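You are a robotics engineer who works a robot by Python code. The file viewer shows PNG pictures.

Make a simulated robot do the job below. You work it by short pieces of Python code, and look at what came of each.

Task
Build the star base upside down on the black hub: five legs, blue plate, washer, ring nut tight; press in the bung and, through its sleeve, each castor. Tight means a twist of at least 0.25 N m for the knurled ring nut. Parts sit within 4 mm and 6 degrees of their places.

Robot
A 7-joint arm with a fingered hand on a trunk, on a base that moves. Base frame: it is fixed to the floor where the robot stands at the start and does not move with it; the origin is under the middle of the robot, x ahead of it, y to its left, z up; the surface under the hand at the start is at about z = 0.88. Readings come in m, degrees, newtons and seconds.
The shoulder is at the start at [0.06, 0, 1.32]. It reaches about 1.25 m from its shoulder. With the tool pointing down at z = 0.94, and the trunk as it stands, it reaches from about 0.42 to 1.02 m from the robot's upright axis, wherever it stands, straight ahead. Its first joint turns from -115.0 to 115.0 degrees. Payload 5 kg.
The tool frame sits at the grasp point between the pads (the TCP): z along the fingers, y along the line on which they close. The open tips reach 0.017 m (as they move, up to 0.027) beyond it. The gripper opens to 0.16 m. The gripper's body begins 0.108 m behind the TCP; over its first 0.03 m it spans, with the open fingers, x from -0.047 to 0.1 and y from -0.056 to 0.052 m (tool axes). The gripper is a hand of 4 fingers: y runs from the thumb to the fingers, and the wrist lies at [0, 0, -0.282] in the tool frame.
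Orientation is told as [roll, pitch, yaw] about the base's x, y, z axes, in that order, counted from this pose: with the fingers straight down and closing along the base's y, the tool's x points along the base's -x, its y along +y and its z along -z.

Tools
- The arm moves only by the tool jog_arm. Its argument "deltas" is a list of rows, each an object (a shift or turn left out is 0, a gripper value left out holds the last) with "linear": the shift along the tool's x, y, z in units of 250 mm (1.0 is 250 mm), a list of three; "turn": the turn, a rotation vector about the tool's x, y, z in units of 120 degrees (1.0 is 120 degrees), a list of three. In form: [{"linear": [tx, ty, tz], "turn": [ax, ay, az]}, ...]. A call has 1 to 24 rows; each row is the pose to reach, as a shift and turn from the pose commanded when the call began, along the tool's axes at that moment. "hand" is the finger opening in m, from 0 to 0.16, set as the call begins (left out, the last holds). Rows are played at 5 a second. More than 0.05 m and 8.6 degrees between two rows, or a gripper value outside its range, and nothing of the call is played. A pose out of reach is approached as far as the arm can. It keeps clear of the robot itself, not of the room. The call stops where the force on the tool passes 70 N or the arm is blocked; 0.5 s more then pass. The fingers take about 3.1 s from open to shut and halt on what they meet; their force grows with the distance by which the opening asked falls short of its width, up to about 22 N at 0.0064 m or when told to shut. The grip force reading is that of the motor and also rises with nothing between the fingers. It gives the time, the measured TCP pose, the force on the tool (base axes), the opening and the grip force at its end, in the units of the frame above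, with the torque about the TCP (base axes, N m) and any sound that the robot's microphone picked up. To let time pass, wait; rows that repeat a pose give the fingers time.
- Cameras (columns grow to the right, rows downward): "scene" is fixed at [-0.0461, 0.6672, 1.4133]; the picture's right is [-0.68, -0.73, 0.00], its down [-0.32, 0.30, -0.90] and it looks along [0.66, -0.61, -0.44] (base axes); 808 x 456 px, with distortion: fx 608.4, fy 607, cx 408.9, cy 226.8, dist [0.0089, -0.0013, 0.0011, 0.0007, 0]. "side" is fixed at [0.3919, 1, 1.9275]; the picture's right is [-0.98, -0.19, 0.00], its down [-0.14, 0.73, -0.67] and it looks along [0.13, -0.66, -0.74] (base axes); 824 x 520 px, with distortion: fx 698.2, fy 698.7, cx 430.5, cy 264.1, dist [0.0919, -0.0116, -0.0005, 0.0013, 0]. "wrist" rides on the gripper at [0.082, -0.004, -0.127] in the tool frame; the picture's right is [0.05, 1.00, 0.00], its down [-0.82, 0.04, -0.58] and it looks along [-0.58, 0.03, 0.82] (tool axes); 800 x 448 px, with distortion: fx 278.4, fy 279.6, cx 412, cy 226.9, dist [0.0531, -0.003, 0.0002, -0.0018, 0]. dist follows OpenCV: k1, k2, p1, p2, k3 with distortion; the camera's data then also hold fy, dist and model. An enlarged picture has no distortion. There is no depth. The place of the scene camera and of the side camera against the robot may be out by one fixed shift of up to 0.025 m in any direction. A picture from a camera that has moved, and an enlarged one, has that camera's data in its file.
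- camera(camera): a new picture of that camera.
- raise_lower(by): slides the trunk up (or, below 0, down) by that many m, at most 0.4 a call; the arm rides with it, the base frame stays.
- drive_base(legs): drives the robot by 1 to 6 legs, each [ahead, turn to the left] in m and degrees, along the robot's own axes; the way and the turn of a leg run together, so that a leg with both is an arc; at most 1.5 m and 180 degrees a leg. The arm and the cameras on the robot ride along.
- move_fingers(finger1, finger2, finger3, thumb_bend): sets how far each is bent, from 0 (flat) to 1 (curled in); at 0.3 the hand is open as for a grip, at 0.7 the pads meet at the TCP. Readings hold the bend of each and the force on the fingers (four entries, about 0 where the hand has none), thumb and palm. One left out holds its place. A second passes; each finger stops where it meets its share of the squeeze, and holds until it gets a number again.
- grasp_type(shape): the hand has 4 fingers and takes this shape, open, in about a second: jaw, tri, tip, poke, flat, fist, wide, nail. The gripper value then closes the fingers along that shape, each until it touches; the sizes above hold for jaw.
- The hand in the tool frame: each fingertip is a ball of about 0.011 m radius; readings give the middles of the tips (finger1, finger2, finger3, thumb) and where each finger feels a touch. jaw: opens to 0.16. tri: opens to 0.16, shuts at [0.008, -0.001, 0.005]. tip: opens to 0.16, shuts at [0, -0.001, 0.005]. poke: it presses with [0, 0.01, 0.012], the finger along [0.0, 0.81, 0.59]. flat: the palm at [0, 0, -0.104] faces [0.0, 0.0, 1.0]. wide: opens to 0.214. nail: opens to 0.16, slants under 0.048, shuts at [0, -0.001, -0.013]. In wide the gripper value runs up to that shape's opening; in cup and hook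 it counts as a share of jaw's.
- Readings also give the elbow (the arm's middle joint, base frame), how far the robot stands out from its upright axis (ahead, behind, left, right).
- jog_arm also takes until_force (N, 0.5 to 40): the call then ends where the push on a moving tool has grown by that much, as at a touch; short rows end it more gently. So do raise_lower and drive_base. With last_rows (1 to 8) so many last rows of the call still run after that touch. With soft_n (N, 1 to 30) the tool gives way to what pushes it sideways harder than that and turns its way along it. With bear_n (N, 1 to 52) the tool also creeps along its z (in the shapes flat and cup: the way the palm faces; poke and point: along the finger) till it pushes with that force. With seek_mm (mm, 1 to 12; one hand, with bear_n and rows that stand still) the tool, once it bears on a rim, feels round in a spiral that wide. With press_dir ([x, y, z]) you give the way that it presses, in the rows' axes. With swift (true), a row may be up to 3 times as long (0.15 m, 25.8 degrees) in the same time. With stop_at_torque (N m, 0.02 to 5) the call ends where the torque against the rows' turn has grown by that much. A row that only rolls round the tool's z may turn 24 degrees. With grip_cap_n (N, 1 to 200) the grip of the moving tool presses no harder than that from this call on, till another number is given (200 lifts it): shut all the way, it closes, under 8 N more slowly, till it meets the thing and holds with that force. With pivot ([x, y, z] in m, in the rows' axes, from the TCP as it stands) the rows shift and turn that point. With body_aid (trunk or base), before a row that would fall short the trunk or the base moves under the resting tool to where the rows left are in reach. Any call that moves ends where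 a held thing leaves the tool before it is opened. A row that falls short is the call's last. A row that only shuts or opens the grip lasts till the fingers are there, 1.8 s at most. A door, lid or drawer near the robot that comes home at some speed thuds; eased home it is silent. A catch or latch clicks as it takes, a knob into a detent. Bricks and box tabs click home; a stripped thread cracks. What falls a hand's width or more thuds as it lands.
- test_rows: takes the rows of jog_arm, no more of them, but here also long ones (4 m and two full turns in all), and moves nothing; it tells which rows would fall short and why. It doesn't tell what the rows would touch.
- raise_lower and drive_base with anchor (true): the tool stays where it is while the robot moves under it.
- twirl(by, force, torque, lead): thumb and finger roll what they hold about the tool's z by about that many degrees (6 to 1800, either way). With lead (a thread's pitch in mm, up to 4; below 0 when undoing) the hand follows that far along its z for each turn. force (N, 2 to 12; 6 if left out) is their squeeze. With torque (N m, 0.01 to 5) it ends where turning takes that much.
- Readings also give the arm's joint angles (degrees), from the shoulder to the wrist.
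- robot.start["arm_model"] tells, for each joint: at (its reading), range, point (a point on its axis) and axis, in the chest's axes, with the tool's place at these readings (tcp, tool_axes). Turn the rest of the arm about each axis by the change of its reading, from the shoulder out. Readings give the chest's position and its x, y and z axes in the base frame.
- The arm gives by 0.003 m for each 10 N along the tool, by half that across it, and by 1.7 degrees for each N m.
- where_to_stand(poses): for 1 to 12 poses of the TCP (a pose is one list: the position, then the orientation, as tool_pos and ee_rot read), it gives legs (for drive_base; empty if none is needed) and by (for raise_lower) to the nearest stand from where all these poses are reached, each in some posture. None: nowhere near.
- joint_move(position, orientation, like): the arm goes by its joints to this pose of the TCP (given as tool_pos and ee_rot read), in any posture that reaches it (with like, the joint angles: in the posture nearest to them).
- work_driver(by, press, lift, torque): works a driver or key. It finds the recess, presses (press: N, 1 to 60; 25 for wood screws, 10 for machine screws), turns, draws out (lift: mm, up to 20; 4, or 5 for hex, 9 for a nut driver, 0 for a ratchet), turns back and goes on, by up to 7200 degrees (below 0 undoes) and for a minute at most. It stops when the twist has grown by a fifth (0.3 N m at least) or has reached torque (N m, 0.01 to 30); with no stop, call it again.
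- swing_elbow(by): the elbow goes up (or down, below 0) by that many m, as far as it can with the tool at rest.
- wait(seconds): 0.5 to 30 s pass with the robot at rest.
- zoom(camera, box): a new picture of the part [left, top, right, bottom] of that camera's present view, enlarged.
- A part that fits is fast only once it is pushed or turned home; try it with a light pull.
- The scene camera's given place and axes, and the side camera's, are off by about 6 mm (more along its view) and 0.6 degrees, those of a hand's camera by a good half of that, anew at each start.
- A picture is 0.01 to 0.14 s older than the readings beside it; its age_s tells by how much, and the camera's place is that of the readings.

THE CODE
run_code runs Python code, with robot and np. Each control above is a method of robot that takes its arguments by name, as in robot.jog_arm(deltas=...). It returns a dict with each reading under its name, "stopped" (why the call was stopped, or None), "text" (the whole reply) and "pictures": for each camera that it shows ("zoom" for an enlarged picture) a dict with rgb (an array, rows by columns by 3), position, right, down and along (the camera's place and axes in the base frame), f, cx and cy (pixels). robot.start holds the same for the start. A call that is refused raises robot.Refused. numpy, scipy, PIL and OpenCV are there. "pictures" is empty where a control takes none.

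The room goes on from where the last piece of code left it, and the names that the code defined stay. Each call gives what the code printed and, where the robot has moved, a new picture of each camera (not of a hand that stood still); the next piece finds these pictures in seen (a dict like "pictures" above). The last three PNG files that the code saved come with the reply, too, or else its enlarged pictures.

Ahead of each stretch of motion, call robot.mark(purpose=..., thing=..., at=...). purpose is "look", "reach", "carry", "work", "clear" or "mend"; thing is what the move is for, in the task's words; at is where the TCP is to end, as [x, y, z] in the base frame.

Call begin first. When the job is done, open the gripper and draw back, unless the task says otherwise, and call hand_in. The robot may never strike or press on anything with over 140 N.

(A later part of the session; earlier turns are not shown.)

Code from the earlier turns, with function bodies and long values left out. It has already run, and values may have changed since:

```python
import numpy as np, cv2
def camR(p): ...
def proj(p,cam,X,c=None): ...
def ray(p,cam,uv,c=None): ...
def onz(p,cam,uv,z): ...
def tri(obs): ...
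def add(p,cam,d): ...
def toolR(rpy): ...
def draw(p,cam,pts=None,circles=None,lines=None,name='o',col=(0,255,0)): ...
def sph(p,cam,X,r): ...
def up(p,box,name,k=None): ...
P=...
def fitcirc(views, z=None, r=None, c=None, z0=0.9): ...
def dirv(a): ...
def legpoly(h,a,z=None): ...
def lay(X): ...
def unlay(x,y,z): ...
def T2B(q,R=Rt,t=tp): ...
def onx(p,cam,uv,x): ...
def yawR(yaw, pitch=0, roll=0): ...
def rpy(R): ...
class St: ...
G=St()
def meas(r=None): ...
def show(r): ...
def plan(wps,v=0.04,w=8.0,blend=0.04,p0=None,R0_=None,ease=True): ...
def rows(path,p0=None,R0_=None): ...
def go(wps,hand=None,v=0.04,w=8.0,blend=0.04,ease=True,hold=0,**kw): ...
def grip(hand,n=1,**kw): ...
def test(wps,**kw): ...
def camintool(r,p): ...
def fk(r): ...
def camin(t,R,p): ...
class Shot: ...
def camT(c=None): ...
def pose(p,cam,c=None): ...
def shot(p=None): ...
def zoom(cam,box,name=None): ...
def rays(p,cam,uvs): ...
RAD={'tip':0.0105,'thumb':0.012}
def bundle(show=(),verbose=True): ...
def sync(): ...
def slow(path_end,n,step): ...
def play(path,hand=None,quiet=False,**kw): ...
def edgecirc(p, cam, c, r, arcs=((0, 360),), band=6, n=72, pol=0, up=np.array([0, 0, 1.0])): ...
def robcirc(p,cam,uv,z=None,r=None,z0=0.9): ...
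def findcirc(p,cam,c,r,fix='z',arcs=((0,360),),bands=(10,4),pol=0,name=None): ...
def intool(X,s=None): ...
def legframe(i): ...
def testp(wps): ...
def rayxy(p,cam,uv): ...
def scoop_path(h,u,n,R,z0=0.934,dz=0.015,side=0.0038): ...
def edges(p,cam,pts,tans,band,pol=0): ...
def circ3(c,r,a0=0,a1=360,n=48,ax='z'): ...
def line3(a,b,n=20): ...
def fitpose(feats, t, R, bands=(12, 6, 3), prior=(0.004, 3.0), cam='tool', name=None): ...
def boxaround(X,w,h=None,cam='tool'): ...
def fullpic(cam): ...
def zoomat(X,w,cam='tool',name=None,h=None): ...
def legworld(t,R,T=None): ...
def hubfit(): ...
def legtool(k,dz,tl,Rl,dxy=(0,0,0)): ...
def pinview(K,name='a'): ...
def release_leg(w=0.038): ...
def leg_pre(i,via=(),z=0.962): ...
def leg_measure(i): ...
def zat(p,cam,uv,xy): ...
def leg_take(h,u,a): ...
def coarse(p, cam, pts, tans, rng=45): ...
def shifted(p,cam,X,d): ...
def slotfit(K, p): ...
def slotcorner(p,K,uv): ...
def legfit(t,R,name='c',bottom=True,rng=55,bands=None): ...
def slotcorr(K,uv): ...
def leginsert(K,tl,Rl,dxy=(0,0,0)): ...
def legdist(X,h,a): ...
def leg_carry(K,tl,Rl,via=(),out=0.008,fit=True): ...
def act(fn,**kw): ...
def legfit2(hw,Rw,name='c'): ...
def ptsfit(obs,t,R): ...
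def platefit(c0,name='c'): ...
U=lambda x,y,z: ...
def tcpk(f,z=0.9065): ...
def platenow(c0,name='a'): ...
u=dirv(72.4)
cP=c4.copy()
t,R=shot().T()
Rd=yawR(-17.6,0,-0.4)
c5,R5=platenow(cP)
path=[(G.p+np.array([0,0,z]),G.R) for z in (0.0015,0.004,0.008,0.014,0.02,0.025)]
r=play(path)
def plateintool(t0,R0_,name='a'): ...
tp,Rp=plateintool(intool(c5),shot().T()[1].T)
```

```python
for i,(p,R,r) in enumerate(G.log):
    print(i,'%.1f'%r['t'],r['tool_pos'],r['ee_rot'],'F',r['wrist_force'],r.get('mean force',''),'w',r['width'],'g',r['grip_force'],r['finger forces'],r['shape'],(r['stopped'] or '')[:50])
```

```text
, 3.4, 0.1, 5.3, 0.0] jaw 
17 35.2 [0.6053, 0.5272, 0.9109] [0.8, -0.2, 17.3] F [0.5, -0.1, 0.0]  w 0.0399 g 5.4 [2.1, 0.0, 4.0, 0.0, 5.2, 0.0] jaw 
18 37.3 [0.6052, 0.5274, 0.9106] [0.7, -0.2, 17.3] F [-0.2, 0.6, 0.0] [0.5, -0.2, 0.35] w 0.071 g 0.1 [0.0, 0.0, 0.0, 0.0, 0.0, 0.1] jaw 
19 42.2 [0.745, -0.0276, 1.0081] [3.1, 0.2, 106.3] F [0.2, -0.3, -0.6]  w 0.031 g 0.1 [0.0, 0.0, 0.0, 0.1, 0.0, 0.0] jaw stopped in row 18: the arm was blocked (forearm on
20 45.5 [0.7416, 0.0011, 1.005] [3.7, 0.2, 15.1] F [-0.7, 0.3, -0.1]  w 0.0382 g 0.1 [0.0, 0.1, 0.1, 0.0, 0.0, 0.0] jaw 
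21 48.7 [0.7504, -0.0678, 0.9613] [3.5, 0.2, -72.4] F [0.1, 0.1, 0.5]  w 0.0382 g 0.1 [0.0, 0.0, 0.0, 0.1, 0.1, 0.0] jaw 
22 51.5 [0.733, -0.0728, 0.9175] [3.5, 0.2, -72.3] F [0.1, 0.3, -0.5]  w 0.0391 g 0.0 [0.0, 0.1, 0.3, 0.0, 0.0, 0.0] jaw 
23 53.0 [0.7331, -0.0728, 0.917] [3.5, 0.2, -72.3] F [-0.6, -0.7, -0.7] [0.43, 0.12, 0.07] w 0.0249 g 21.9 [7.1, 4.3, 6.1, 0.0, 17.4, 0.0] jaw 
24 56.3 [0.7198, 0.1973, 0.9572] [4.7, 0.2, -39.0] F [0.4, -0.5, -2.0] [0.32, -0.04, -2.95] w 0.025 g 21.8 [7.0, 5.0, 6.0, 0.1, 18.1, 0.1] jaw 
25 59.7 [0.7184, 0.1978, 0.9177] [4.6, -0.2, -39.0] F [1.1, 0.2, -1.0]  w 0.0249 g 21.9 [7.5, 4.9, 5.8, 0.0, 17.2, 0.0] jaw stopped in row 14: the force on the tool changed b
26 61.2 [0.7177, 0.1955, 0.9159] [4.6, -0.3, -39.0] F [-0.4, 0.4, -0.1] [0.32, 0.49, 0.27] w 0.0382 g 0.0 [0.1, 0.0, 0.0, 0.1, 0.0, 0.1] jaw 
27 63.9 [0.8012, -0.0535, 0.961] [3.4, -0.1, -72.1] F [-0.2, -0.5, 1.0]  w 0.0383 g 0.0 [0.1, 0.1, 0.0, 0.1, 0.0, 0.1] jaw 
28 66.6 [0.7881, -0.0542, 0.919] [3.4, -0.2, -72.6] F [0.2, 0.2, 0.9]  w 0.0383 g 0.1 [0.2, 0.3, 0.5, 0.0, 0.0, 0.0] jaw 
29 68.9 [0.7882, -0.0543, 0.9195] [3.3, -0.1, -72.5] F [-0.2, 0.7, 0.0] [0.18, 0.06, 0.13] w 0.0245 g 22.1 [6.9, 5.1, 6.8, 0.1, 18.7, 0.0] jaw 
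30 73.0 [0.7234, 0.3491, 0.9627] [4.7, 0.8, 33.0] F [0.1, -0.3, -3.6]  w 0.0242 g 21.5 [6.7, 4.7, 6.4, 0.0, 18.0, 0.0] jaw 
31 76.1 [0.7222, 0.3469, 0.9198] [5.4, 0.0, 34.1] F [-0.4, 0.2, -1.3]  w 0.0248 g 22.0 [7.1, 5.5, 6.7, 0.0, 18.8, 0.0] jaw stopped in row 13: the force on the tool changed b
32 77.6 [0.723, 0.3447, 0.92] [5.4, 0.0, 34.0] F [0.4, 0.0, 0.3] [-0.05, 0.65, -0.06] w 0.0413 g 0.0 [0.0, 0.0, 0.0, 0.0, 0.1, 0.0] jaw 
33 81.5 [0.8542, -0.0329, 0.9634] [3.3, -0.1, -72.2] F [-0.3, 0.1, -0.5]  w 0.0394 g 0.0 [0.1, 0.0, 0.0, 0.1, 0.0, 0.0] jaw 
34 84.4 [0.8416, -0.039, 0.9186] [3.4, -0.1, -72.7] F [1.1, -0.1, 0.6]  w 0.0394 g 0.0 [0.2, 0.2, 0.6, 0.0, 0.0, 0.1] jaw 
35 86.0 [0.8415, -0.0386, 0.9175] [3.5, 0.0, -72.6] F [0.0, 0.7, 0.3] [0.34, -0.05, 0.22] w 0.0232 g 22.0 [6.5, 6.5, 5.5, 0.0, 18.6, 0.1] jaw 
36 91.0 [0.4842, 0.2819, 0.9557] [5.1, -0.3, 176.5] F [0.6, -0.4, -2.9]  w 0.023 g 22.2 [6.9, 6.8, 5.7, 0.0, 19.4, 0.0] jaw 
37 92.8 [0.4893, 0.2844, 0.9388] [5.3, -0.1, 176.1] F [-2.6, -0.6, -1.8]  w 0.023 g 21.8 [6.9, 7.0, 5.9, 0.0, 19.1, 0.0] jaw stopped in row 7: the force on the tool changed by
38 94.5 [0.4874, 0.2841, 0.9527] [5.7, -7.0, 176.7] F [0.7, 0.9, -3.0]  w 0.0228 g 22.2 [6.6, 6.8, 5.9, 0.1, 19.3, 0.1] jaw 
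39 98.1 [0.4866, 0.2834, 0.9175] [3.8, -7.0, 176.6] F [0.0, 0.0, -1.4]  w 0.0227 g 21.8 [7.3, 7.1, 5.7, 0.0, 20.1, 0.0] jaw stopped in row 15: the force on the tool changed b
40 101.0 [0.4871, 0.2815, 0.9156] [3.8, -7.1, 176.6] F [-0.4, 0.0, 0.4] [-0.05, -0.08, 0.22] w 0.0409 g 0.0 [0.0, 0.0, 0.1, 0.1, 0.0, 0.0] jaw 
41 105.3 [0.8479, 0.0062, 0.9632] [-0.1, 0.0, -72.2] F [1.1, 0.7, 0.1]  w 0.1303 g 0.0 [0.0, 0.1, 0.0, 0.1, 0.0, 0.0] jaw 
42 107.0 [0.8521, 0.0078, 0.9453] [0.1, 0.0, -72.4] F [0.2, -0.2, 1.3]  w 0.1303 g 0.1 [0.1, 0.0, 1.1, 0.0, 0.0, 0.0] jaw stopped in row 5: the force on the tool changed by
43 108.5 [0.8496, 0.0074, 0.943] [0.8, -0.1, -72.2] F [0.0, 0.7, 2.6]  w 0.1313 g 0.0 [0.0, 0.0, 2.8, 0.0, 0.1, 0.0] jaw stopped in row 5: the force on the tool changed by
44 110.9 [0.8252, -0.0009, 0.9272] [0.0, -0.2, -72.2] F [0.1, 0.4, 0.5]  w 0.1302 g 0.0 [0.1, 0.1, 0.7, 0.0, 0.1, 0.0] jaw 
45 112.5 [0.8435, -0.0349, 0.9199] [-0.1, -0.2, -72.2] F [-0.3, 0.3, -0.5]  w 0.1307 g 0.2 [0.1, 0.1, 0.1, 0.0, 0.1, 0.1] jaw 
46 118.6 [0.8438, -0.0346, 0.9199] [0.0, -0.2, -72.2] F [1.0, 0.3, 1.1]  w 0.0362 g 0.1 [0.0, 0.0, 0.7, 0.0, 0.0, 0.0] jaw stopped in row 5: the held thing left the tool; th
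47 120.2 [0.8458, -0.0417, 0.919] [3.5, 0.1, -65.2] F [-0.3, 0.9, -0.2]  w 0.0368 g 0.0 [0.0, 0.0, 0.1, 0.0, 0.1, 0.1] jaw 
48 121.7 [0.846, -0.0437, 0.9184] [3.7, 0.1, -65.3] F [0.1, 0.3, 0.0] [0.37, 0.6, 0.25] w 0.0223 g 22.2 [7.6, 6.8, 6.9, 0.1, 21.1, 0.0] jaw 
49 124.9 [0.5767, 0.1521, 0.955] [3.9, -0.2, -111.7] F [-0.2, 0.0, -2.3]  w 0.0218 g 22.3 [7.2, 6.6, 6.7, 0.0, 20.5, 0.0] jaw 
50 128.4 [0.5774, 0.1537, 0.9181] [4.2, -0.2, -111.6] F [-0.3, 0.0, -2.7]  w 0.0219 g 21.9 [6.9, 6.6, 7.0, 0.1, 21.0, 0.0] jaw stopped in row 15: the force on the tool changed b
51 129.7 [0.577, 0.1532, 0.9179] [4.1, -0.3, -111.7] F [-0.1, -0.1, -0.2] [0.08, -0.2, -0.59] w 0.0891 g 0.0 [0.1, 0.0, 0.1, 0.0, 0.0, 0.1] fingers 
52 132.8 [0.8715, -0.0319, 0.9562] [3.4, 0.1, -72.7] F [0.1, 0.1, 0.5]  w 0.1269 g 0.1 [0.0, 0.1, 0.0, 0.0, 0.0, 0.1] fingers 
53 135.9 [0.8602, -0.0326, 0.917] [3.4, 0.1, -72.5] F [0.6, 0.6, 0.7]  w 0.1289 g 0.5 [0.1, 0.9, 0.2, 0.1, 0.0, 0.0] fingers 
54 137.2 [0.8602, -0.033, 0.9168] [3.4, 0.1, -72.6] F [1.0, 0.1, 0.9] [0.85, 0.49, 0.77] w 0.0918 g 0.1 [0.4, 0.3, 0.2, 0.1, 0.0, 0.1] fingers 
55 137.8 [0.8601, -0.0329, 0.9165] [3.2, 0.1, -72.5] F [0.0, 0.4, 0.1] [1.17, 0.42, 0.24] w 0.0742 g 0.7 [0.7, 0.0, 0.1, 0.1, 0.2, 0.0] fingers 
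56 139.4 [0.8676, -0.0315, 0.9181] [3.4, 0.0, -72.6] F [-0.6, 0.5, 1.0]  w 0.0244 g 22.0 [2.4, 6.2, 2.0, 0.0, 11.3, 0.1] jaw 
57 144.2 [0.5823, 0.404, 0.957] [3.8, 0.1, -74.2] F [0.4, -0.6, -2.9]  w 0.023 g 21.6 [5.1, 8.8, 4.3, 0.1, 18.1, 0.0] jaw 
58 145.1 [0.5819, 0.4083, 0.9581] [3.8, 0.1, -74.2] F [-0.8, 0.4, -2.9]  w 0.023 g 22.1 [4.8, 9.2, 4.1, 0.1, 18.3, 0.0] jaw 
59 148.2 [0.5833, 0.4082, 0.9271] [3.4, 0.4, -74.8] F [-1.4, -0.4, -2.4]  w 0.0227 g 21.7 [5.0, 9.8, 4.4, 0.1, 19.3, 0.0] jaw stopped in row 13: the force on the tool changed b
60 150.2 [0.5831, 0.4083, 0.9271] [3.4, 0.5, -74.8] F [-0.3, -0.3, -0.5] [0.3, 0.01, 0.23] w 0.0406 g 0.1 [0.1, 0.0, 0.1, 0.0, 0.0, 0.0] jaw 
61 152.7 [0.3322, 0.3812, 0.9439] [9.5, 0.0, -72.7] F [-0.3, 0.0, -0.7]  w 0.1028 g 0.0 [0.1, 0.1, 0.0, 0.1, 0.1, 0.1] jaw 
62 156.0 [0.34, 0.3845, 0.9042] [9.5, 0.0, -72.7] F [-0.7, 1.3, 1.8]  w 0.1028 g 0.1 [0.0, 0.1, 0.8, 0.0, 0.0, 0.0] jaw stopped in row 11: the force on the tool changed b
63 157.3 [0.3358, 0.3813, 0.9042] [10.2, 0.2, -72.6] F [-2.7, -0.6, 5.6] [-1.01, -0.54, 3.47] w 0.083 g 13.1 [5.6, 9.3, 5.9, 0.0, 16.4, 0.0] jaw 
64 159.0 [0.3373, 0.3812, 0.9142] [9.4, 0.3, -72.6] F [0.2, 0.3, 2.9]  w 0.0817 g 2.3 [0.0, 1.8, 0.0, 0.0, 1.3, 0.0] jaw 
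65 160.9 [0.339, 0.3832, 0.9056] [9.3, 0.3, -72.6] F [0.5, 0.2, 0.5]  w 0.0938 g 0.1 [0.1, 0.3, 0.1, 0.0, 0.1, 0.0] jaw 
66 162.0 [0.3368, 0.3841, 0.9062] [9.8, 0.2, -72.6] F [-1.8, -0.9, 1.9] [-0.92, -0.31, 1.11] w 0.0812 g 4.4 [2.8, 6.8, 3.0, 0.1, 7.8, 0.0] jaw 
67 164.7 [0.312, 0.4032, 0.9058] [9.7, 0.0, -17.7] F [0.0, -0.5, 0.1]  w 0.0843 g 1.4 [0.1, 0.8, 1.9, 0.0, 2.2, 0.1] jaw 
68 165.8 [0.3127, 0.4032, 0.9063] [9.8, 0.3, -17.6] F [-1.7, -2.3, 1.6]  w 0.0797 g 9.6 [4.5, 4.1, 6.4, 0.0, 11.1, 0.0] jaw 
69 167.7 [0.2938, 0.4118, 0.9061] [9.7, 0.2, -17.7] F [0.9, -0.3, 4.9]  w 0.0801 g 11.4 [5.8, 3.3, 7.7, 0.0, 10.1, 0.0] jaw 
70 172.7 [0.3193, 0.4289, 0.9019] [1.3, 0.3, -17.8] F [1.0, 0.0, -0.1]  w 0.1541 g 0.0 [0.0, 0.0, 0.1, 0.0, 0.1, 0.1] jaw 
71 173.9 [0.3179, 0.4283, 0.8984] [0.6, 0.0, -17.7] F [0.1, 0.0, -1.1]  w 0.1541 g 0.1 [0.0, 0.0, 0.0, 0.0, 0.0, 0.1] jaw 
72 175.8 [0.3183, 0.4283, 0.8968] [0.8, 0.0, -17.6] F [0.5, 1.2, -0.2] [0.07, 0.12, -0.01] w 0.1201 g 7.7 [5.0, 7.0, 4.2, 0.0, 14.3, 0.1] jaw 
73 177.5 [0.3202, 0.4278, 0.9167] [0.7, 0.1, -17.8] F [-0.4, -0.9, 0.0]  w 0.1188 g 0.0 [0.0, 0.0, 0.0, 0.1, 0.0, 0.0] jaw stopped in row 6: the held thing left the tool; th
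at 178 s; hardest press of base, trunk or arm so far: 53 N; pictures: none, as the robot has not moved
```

```python
for i,(p,R,r) in enumerate(G.log[:18]):
    print(i,'%.1f'%r['t'],r['tool_pos'],r['ee_rot'],'F',r['wrist_force'],r.get('mean force',''),'w',r['width'],'g',r['grip_force'],r['finger forces'],r['shape'],(r['stopped'] or '')[:70]); print('      ',r['fingertips'],r.get('touch'))
for i in (23,24,29,30): print(i,G.log[i][2]['fingertips'],G.log[i][2].get('touch'))
```

```text
0 2.5 [0.5366, 0.0629, 0.9499] [-0.2, 0.2, -50.1] F [0.3, 0.5, 0.6]  w 0.0659 g 0.1 [0.0, 0.0, 0.0, 0.1, 0.0, 0.0] jaw 
       [[0.0305, 0.0439, 0.0073], [-0.0003, 0.0427, 0.0079], [-0.0297, 0.0427, 0.0074], [-0.0003, -0.0467, 0.004]] None
1 5.6 [0.5424, 0.0695, 0.9153] [-0.1, 0.1, -50.0] F [0.5, 0.0, 0.6]  w 0.0663 g 0.1 [0.0, 0.1, 0.5, 0.0, 0.0, 0.0] jaw stopped in row 11: the force on the tool changed by as much as was ask
       [[0.0303, 0.0429, 0.0063], [0.0, 0.0432, 0.0063], [-0.0307, 0.043, 0.006], [-0.0003, -0.0467, 0.004]] [None, None, [-0.0334, 0.0433, 0.0188], None]
2 6.9 [0.5403, 0.067, 0.9151] [0.0, 0.1, -50.0] F [-1.5, -0.9, 1.2] [-0.18, -0.09, 0.63] w 0.0462 g 9.9 [0.1, 6.1, 0.0, 0.1, 6.9, 0.0] jaw 
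       [[0.03, 0.031, 0.0048], [0.0004, 0.0369, 0.0062], [-0.0301, 0.0311, 0.0041], [0.0004, -0.0335, 0.0019]] [None, [0.0007, 0.0296, 0.0091], None, [-0.0011, -0.0247, 0.0072]]
3 8.0 [0.554, 0.0724, 0.9264] [-0.3, 0.2, -51.0] F [-0.1, 0.7, 0.4]  w 0.0463 g 0.2 [0.1, 0.0, 0.1, 0.0, 0.1, 0.0] jaw stopped in row 4: the held thing left the tool; the commanded pose is 
       [[0.0308, 0.0345, 0.006], [-0.0005, 0.0333, 0.0077], [-0.0297, 0.0325, 0.0057], [-0.0006, -0.036, 0.0034]] None
4 9.7 [0.5547, 0.0754, 0.9153] [1.4, -0.1, -51.0] F [0.3, 0.7, 0.5]  w 0.0582 g 0.0 [0.0, 0.1, 0.0, 0.0, 1.0, 0.1] jaw stopped in row 6: the force on the tool changed by as much as was aske
       [[0.0299, 0.0397, 0.0061], [0.0, 0.0388, 0.0072], [-0.0301, 0.0397, 0.0058], [0.0001, -0.0417, 0.0037]] [None, None, None, [0.0036, -0.0469, 0.018]]
5 11.2 [0.5564, 0.0757, 0.915] [1.4, -0.1, -51.0] F [-0.5, -1.0, 3.9] [-1.62, -1.16, 4.25] w 0.0461 g 3.2 [0.0, 3.6, 0.0, 0.0, 9.4, 0.1] jaw 
       [[0.0304, 0.0308, 0.0061], [0.0001, 0.0358, 0.0069], [-0.0299, 0.0304, 0.0068], [-0.0006, -0.035, 0.004]] [None, [0.0008, 0.0273, 0.008], None, [0.0009, -0.0308, 0.0107]]
6 12.1 [0.5548, 0.0745, 0.9155] [1.5, -0.2, -51.0] F [-1.8, -1.7, 4.2] [-1.28, -1.02, 4.44] w 0.0408 g 22.0 [0.2, 13.3, 0.8, 0.0, 16.5, 0.0] jaw 
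       [[0.0302, 0.0223, 0.004], [-0.0001, 0.0369, 0.0071], [-0.0302, 0.0222, 0.004], [0.0004, -0.0319, 0.0031]] [None, [-0.0006, 0.0291, 0.0072], [-0.0221, 0.0171, 0.007], [-0.0005, -0.0226, 0.006]]
7 14.0 [0.5543, 0.0742, 0.9259] [1.5, -0.2, -51.0] F [0.6, -0.5, 0.2] [0.09, 0.57, -1.4] w 0.0119 g 22.5 [0.0, 0.1, 0.0, 0.0, 0.1, 0.0] jaw stopped in row 6: the held thing left the tool; the commanded pose is 
       [[0.0305, 0.0107, 0.0037], [0.0, 0.0116, 0.0041], [-0.0295, 0.0096, 0.0028], [-0.0004, -0.0068, -0.0018]] None
8 16.7 [0.5526, 0.0746, 0.9167] [1.5, -0.2, -51.0] F [1.0, 0.6, -0.1]  w 0.0598 g 0.1 [0.0, 0.1, 0.0, 0.0, 0.0, 0.0] jaw 
       [[0.0303, 0.0394, 0.0068], [-0.0007, 0.0399, 0.0073], [-0.0294, 0.0392, 0.007], [0.0004, -0.043, 0.0037]] None
9 18.0 [0.5527, 0.0747, 0.9169] [1.5, -0.2, -51.0] F [-0.4, -0.1, -1.0] [-0.07, 0.3, 0.19] w 0.0413 g 0.2 [0.1, 0.6, 0.0, 0.0, 0.4, 0.0] jaw 
       [[0.03, 0.025, 0.0064], [0.0, 0.0351, 0.0056], [-0.0298, 0.0222, 0.0072], [-0.0002, -0.0384, 0.0047]] [None, [-0.0002, 0.0248, 0.0099], None, [-0.0004, -0.027, 0.0081]]
10 20.5 [0.51, 0.1587, 0.9155] [1.1, -0.2, 17.3] F [0.6, -2.3, 4.5]  w 0.0366 g 7.1 [3.1, 0.9, 5.7, 0.1, 8.5, 0.1] jaw 
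       [[0.0298, 0.0122, 0.0058], [0.0001, 0.0311, 0.0055], [-0.03, 0.0119, 0.0062], [-0.0008, -0.0416, 0.0038]] [[0.0244, 0.0071, 0.0073], [0.0007, 0.0222, 0.0084], [-0.0227, 0.0083, 0.0073], [-0.0011, -0.0305, 0.007]]
11 24.1 [0.3549, 0.3912, 0.9164] [1.2, -0.2, 17.4] F [2.7, -2.0, 3.5]  w 0.0364 g 6.7 [2.6, 0.8, 5.7, 0.0, 7.2, 0.1] jaw 
       [[0.0298, 0.0122, 0.0058], [0.0001, 0.0311, 0.0055], [-0.0298, 0.012, 0.007], [-0.0004, -0.04, 0.0042]] [[0.0226, 0.0068, 0.0082], [0.0016, 0.0228, 0.0073], [-0.0231, 0.0085, 0.0082], [-0.001, -0.0311, 0.0072]]
12 26.6 [0.355, 0.3914, 0.9165] [1.4, -0.2, 17.3] F [-0.2, 0.6, -1.0] [0.16, -0.35, 0.5] w 0.0722 g 0.1 [0.1, 0.1, 0.0, 0.1, 0.0, 0.0] jaw 
       [[0.03, 0.0431, 0.0063], [-0.0001, 0.0435, 0.0063], [-0.0303, 0.0431, 0.0059], [0.0006, -0.0522, 0.0039]] None
13 29.2 [0.5961, 0.4541, 0.9461] [0.7, -0.2, 17.3] F [-0.2, 0.7, 0.0]  w 0.0664 g 0.0 [0.1, 0.1, 0.0, 0.1, 0.1, 0.1] jaw 
       [[0.03, 0.0431, 0.0063], [-0.0001, 0.0435, 0.0063], [-0.0303, 0.0431, 0.0059], [0.0, -0.0464, 0.0037]] None
14 30.8 [0.5969, 0.4524, 0.9107] [0.7, -0.3, 17.3] F [0.1, -0.3, -0.4]  w 0.0664 g 0.2 [0.1, 0.1, 0.0, 0.0, 0.0, 0.0] jaw 
       [[0.03, 0.0431, 0.0063], [-0.0001, 0.0435, 0.0063], [-0.0303, 0.0431, 0.0059], [0.0, -0.0464, 0.0037]] None
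15 32.1 [0.5969, 0.4524, 0.9109] [0.8, -0.2, 17.5] F [0.3, -0.1, 0.3] [-0.09, -0.23, 0.09] w 0.0471 g 0.0 [0.0, 0.2, 0.0, 0.1, 0.3, 0.0] jaw 
       [[0.0298, 0.0282, 0.0056], [0.0005, 0.0379, 0.005], [-0.0298, 0.0277, 0.0063], [-0.0003, -0.0379, 0.0035]] [None, None, None, [0.0002, -0.0263, 0.0044]]
16 34.5 [0.6049, 0.5213, 0.9104] [0.7, -0.1, 17.4] F [0.1, -1.2, -0.7]  w 0.0397 g 5.7 [2.4, 0.1, 3.4, 0.1, 5.3, 0.0] jaw 
       [[0.0299, 0.0178, 0.0061], [-0.0008, 0.0341, 0.0059], [-0.0294, 0.0126, 0.007], [-0.0003, -0.0407, 0.0033]] [[0.0229, 0.0129, 0.0056], None, [-0.024, 0.0086, 0.0076], [0.0002, -0.0309, 0.004]]
17 35.2 [0.6053, 0.5272, 0.9109] [0.8, -0.2, 17.3] F [0.5, -0.1, 0.0]  w 0.0399 g 5.4 [2.1, 0.0, 4.0, 0.0, 5.2, 0.0] jaw 
       [[0.0299, 0.0178, 0.0061], [0.0003, 0.0347, 0.0067], [-0.0294, 0.0126, 0.007], [0.0003, -0.042, 0.0037]] [[0.0227, 0.0133, 0.0056], None, [-0.0232, 0.0079, 0.0073], [0.0007, -0.0317, 0.0037]]
23 [[0.03, 0.024, 0.0063], [0.0007, 0.0248, 0.0054], [-0.0301, 0.0247, 0.0061], [-0.0004, -0.02, 0.0027]] [[0.0308, 0.0156, 0.005], [-0.0003, 0.015, 0.0054], [-0.0297, 0.0164, 0.0049], [0.0006, -0.0094, 0.004]]
24 [[0.03, 0.024, 0.0063], [0.0007, 0.0248, 0.0054], [-0.0301, 0.0247, 0.0061], [-0.0004, -0.02, 0.0027]] [[0.0296, 0.0158, 0.005], [-0.0002, 0.0167, 0.0036], [-0.0298, 0.0169, 0.0053], [0.0007, -0.0106, 0.0042]]
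29 [[0.0299, 0.0264, 0.0061], [-0.0004, 0.0269, 0.0053], [-0.0302, 0.0268, 0.0064], [0.0001, -0.0183, 0.003]] [[0.0298, 0.0192, 0.0051], [0.0001, 0.0195, 0.0049], [-0.0301, 0.0188, 0.0054], [0.0016, -0.0076, 0.0038]]
30 [[0.0297, 0.0259, 0.0059], [-0.0004, 0.0269, 0.0053], [-0.0301, 0.0261, 0.0062], [0.0001, -0.0183, 0.003]] [[0.0299, 0.0187, 0.0055], [-0.0003, 0.0182, 0.0054], [-0.03, 0.0188, 0.0058], [0.001, -0.0091, 0.0035]]
at 178 s; hardest press of base, trunk or arm so far: 53 N; pictures: none, as the robot has not moved
```

```python
t,R=shot().T(); cP=t+R@tp; print(cP,lay(cP),t)
sync()
tg=np.r_[(cP+0.003*u)[:2],t[2]-(tp[2]-0.0016)]; print(tg)
robot.mark(purpose='mend',thing='blue plate',at=tg.tolist())
up=np.r_[tg[:2],G.p[2]]
path=[(G.p+(up-G.p)*f,Rd) for f in (0.3,0.7,1.0)]+plan([(tg,Rd)],v=0.005,p0=up,R0_=Rd)
r=play(path,hand=0.148); print(r['fingertips'])
c5,R5=platenow(cP)
```

```text
[0.3184 0.4251 0.8968] [0.4309 0.3104 0.8968] [0.3205 0.4283 0.9173]
[0.3193 0.428  0.8985]
t 180.5 stop: None | pos [0.3195, 0.4286, 0.898] rot [0.7, 0.1, -17.8] | F [-1.1, -0.9, -0.2] T [0.01, 0.05, -0.01] | w 0.1467 grip 0.1 ff [0.0, 0.0, 0.0, 0.0, 0.1, 0.1]
   > joints allow a turn about the tool's z of: [250.0, -230.0]
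   > hardest press of base, trunk or arm so far: 53 N
   > stops so far: 1
[[0.03, 0.0852, 0.0058], [-0.0002, 0.0839, 0.0057], [-0.0294, 0.085, 0.0064], [-0.0002, -0.0869, 0.0034]]
[0.3184 0.4257 0.8958] [0.4311 0.311  0.8958] [-0.0645 -0.0698  0.0693] 0.3008754904652088 [ 0.0002 -0.0023  0.0027]
at 180 s; hardest press of base, trunk or arm so far: 53 N; pictures: scene, wrist, side, a.png
```

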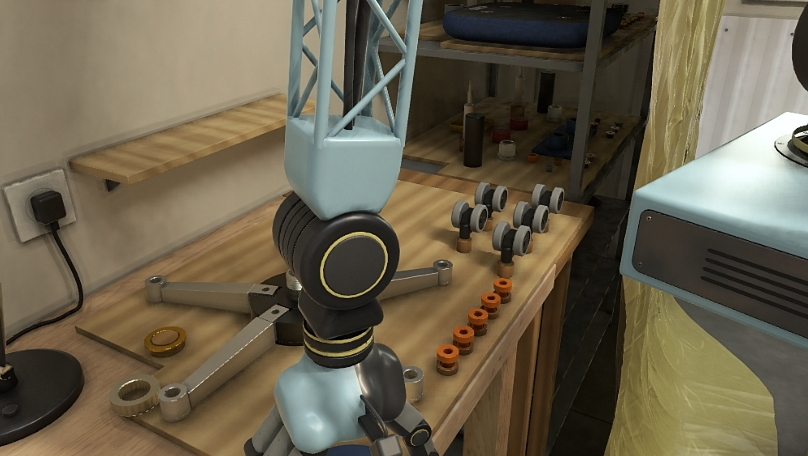

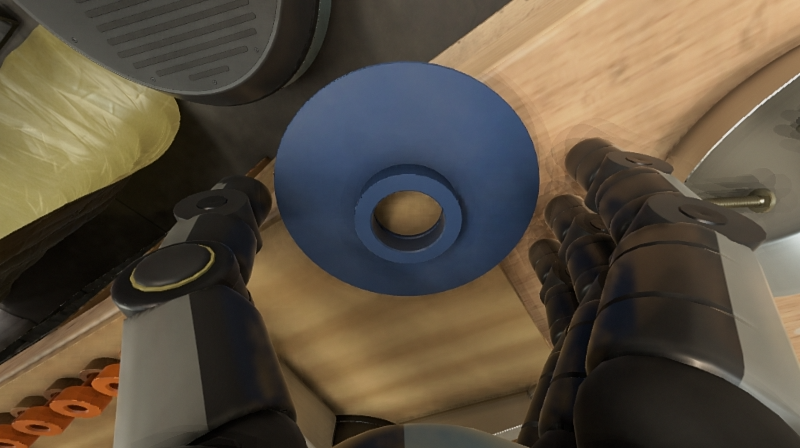

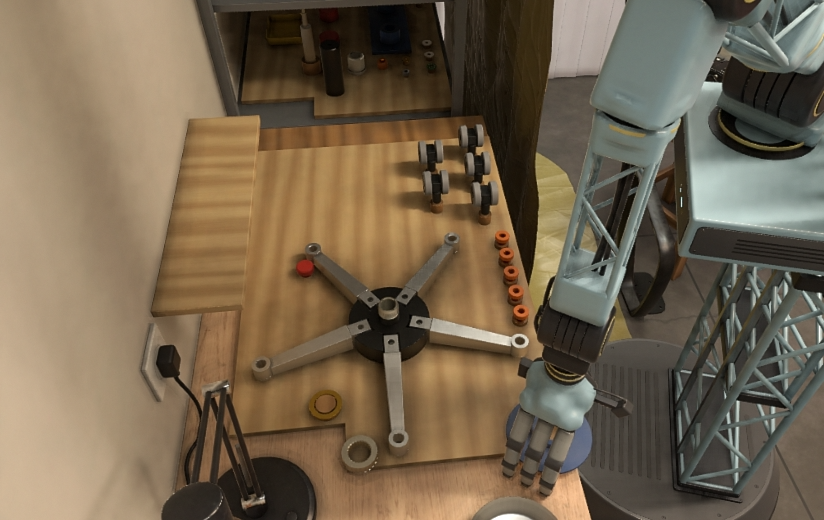

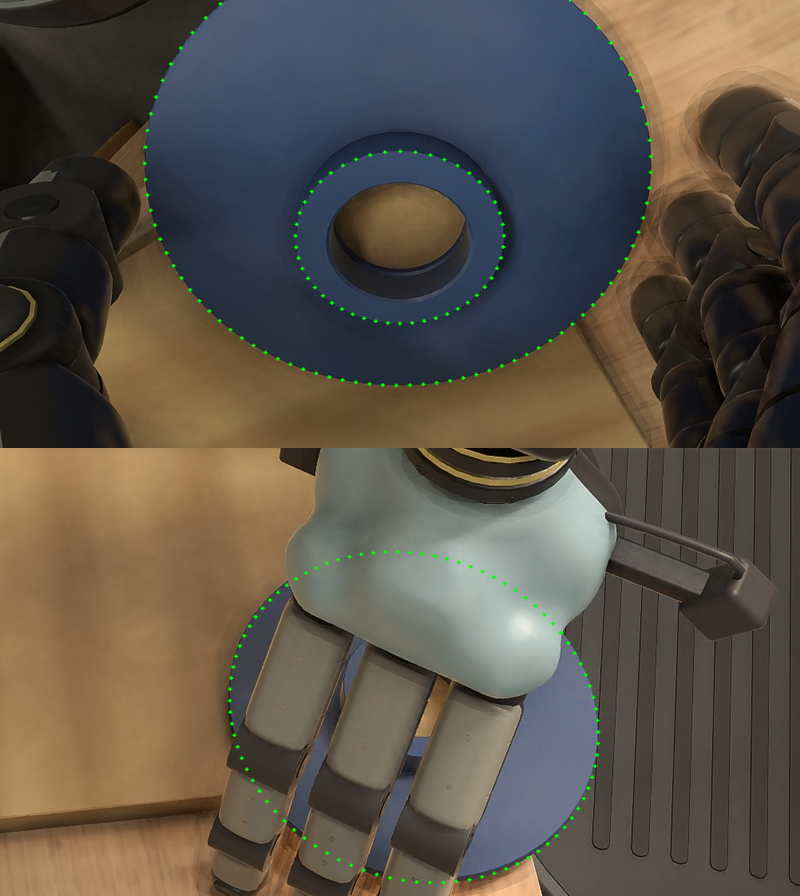

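```python
pp=G.p+np.array([0,0,-0.001])
r=play([(pp,Rd)]*3,hand=0.09); print(r['fingertips'],r.get('touch'))
tp,Rp=plateintool(intool(c5),shot().T()[1].T)
ff=r['finger forces']
if r['grip_force']>18 and min(ff[:3])>2 and ff[4]>10 and tp[2]<0.003:
    robot.mark(purpose='carry',thing='blue plate',at=[0.617,0.278,0.95])
    r=play([(G.p+np.array([0,0,z]),G.R) for z in (0.0015,0.004,0.007,0.010)]); print(r['fingertips'],r.get('touch'))
    tp,Rp=plateintool(tp,Rp,'b')
```

```text
t 181.5 stop: None | pos [0.3177, 0.4281, 0.8982] rot [0.6, 0.1, -17.7] | F [0.7, 0.7, 0.0] T [-0.01, 0.04, 0.02] | w 0.1226 grip 11.8 ff [0.1, 0.0, 1.7, 0.0, 0.6, 0.1]
   > mean force: [0.09, 0.52, -0.18]
   > touch: [-, -, [-0.0272, 0.0554, 0.0057], [0.0023, -0.072, 0.0007]]
   > joints allow a turn about the tool's z of: [250.0, -230.0]
   > hardest press of base, trunk or arm so far: 53 N
   > stops so far: 1
[[0.0302, 0.0667, 0.0064], [-0.0001, 0.0738, 0.0061], [-0.0298, 0.0633, 0.0065], [-0.0003, -0.084, 0.0036]] [None, None, [-0.0272, 0.0554, 0.0057], [0.0023, -0.072, 0.0007]]
[-0.0004 -0.0054  0.0021] axis [ 0.0042  0.0088 -1.    ] 0.23911933694318097
at 181 s; hardest press of base, trunk or arm so far: 53 N; pictures: scene, wrist, side, a.png
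```

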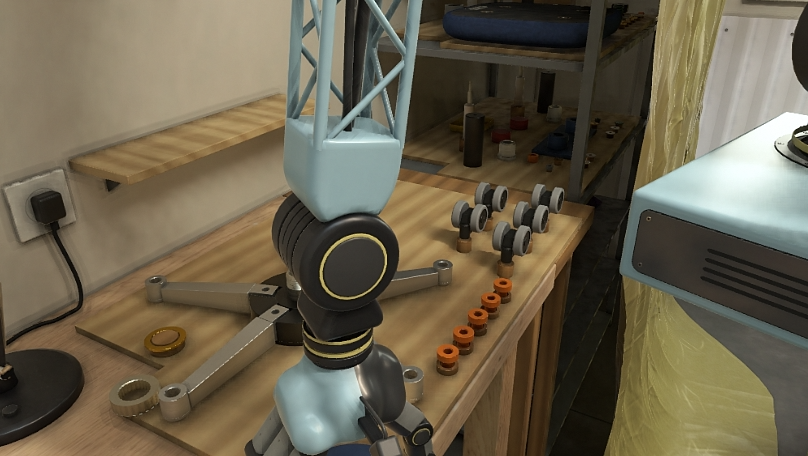

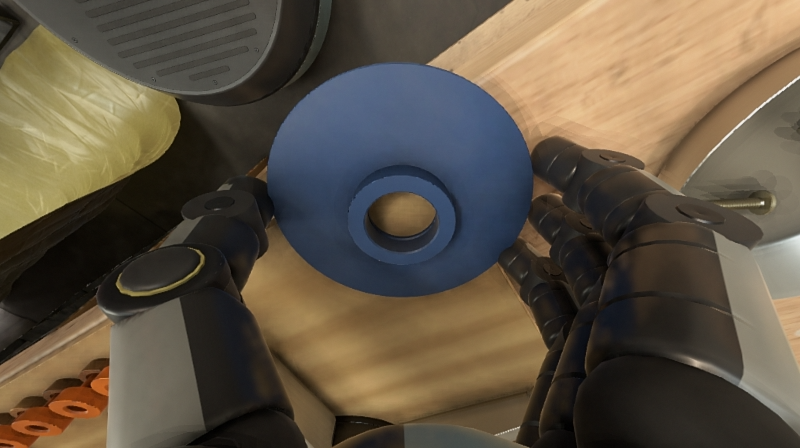

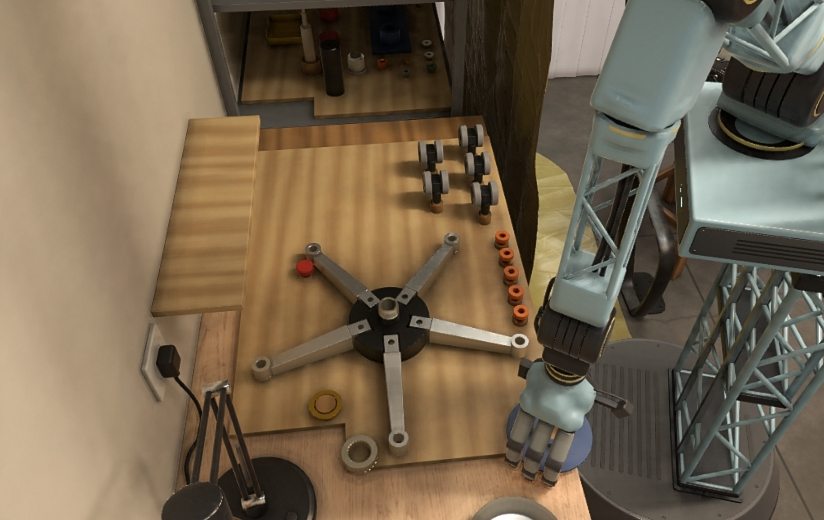

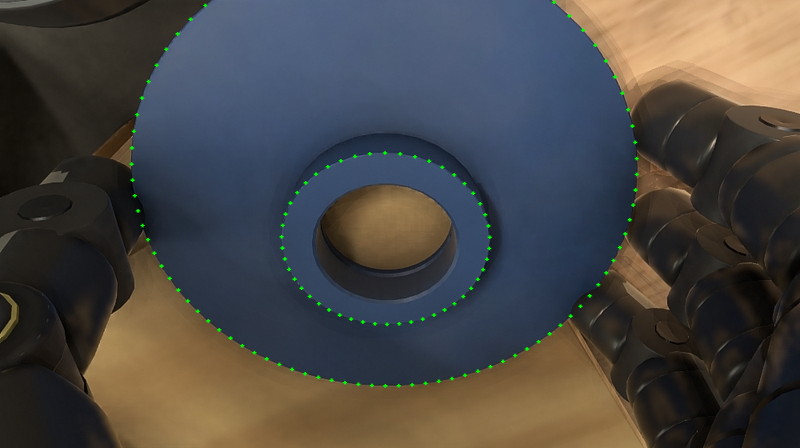

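```python
r=act(robot.wait,seconds=0.6); print(r['fingertips'],r.get('touch'))
tp,Rp=plateintool(tp,Rp)
```

```text
t 182.1 stop: None | pos [0.3176, 0.4276, 0.8982] rot [0.8, 0.1, -17.7] | F [-0.3, 0.6, -0.3] T [0.03, 0.0, 0.02] | w 0.1164 grip 22.0 ff [8.3, 8.7, 8.5, 0.0, 24.5, 0.0]
   > mean force: [-0.02, -0.93, 0.45]
   > touch: [[0.0248, 0.0591, 0.006], [-0.0011, 0.0635, 0.0061], [-0.0274, 0.0563, 0.006], [0.0008, -0.0705, 0.0023]]
   > hardest press of base, trunk or arm so far: 53 N
   > stops so far: 1
[[0.03, 0.0651, 0.0063], [0.0002, 0.0714, 0.0062], [-0.0305, 0.0639, 0.0068], [-0.0009, -0.079, 0.004]] [[0.0248, 0.0591, 0.006], [-0.0011, 0.0635, 0.0061], [-0.0274, 0.0563, 0.006], [0.0008, -0.0705, 0.0023]]
[-0.0001 -0.0038  0.0022] axis [ 0.0036  0.0118 -0.9999] 0.23218043418198642
at 182 s; hardest press of base, trunk or arm so far: 53 N; pictures: scene, wrist, side, a.png
```

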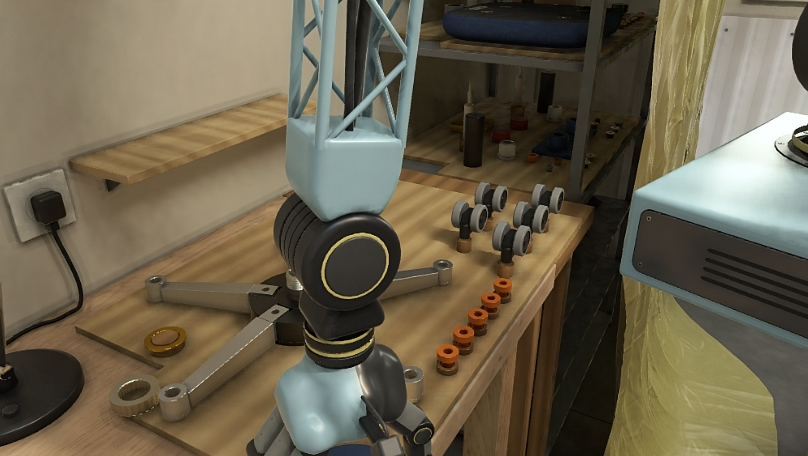

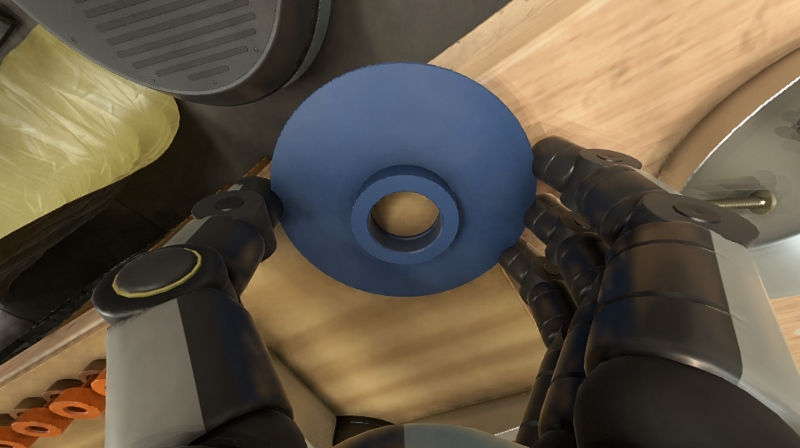

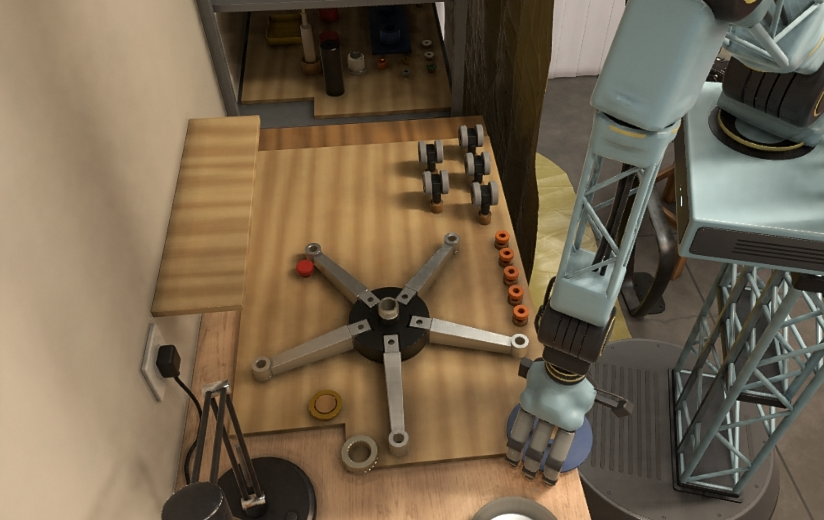

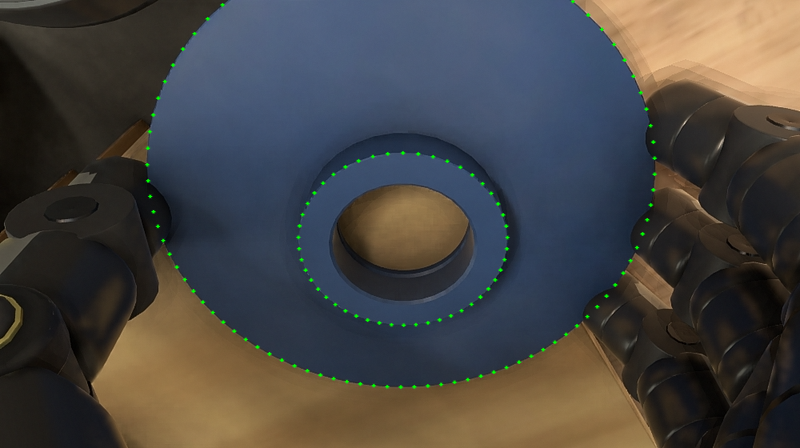

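```python
robot.mark(purpose='carry',thing='blue plate',at=[0.617,0.278,0.95])
r=play([(G.p+np.array([0,0,z]),G.R) for z in (0.0015,0.004,0.007,0.010)]); print(r['fingertips'],r.get('touch'))
tp,Rp=plateintool(tp,Rp,'b')
```

```text
t 183.2 stop: None | pos [0.3188, 0.4274, 0.9087] rot [0.8, 0.1, -17.8] | F [-0.1, -1.0, -4.6] T [0.06, 0.0, 0.01] | w 0.1147 grip 22.2 ff [7.3, 9.1, 8.6, 0.0, 24.1, 0.0]
   > touch: [[0.0251, 0.0593, 0.0058], [-0.0011, 0.0625, 0.0058], [-0.0277, 0.0559, 0.0062], [0.0016, -0.0709, 0.0018]]
   > joints allow a turn about the tool's z of: [250.0, -230.0]
   > hardest press of base, trunk or arm so far: 53 N
   > stops so far: 1
[[0.03, 0.0651, 0.0063], [0.0, 0.07, 0.0059], [-0.03, 0.0634, 0.0053], [0.0002, -0.0802, 0.0026]] [[0.0251, 0.0593, 0.0058], [-0.0011, 0.0625, 0.0058], [-0.0277, 0.0559, 0.0062], [0.0016, -0.0709, 0.0018]]
[-0.0001 -0.0044  0.0022] axis [ 0.0062  0.0137 -0.9999] 0.2300300791454308
at 183 s; hardest press of base, trunk or arm so far: 53 N; pictures: scene, wrist, side, b.png
```

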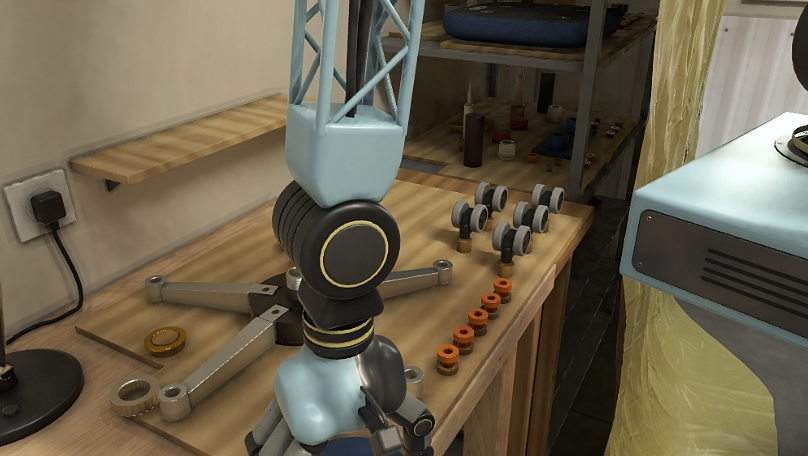

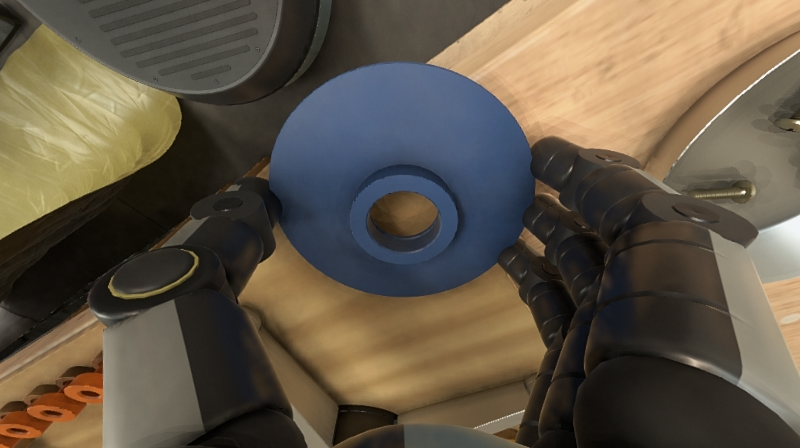

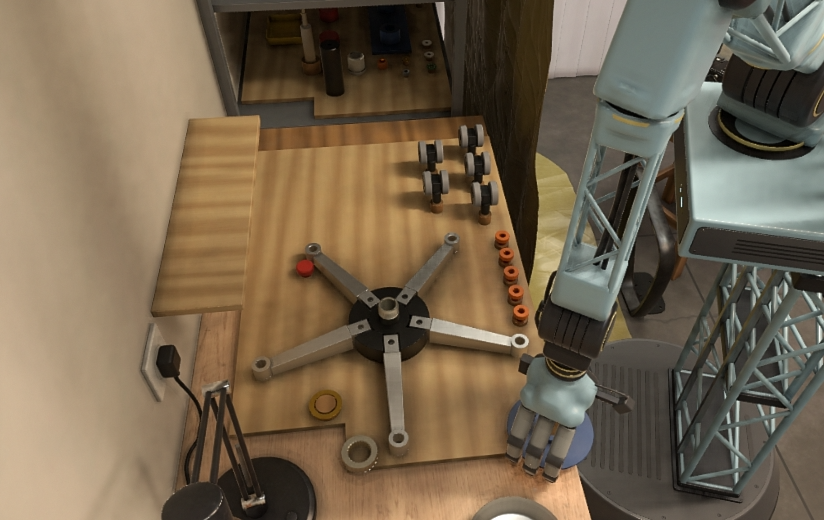

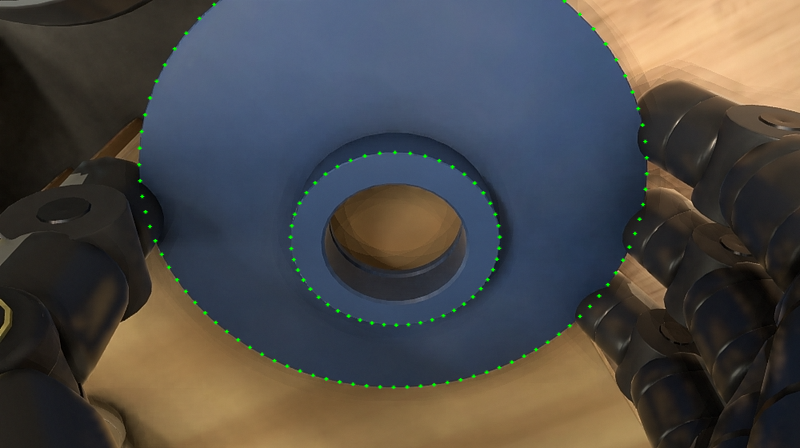

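```python
sync()
t,R=shot().T(); print('axis world',R@Rp[:,2])
off=R@tp
post=P['post']
end=np.array([post[0],post[1],post[2]+0.007+0.0035])-off
w1=G.p.copy(); w1[2]=0.995; w1[:2]+=0.12*(end-G.p)[:2]
w2=end.copy(); w2[2]=0.997
r=go([(w1,None,0.05),(w2,None,0.02),(end,None)],v=0.03); print(r['fingertips'],r.get('touch'))
tp,Rp=plateintool(tp,Rp,'a')
t,R=shot().T(); print('plate',t+R@tp,R@Rp[:,2],'post',post)
pz=zoomat(tp,110,'tool'); draw(dict(pz),'wrist',circles=[(post,0.0138),(post,0.0168)],name='b')
pc=zoomat(post,150,'scene'); draw(pc,'scene',circles=[(post,0.0138),(t+R@tp,RAD['plate'])],name='c')
```

```text
axis world [-0.0051  0.0028  1.    ]
t 187.0 stop: None | pos [0.6166, 0.2794, 0.979] rot [0.7, 0.1, -17.8] | F [-0.6, -0.4, -6.0] T [0.02, 0.0, 0.0] | w 0.1147 grip 22.4 ff [7.5, 8.9, 8.5, 0.1, 23.5, 0.1]
   > touch: [[0.0258, 0.0575, 0.0053], [-0.001, 0.0611, 0.0061], [-0.0271, 0.0564, 0.0054], [0.0014, -0.0706, 0.0023]]
   > joints allow a turn about the tool's z of: [270.0, -180.0]
   > hardest press of base, trunk or arm so far: 53 N
   > stops so far: 1
[[0.03, 0.0651, 0.0063], [0.0, 0.07, 0.0059], [-0.03, 0.0634, 0.0053], [0.0002, -0.0802, 0.0026]] [[0.0258, 0.0575, 0.0053], [-0.001, 0.0611, 0.0061], [-0.0271, 0.0564, 0.0054], [0.0014, -0.0706, 0.0023]]
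[-0.     -0.0043  0.0024] axis [ 0.0077  0.0139 -0.9999] 0.21622920362055617
plate [0.6147 0.2757 0.9772] [-0.0061  0.0046  1.    ] post [0.616  0.2761 0.9679]
at 187 s; hardest press of base, trunk or arm so far: 53 N; pictures: scene, wrist, side, a.png, b.png, c.png
```

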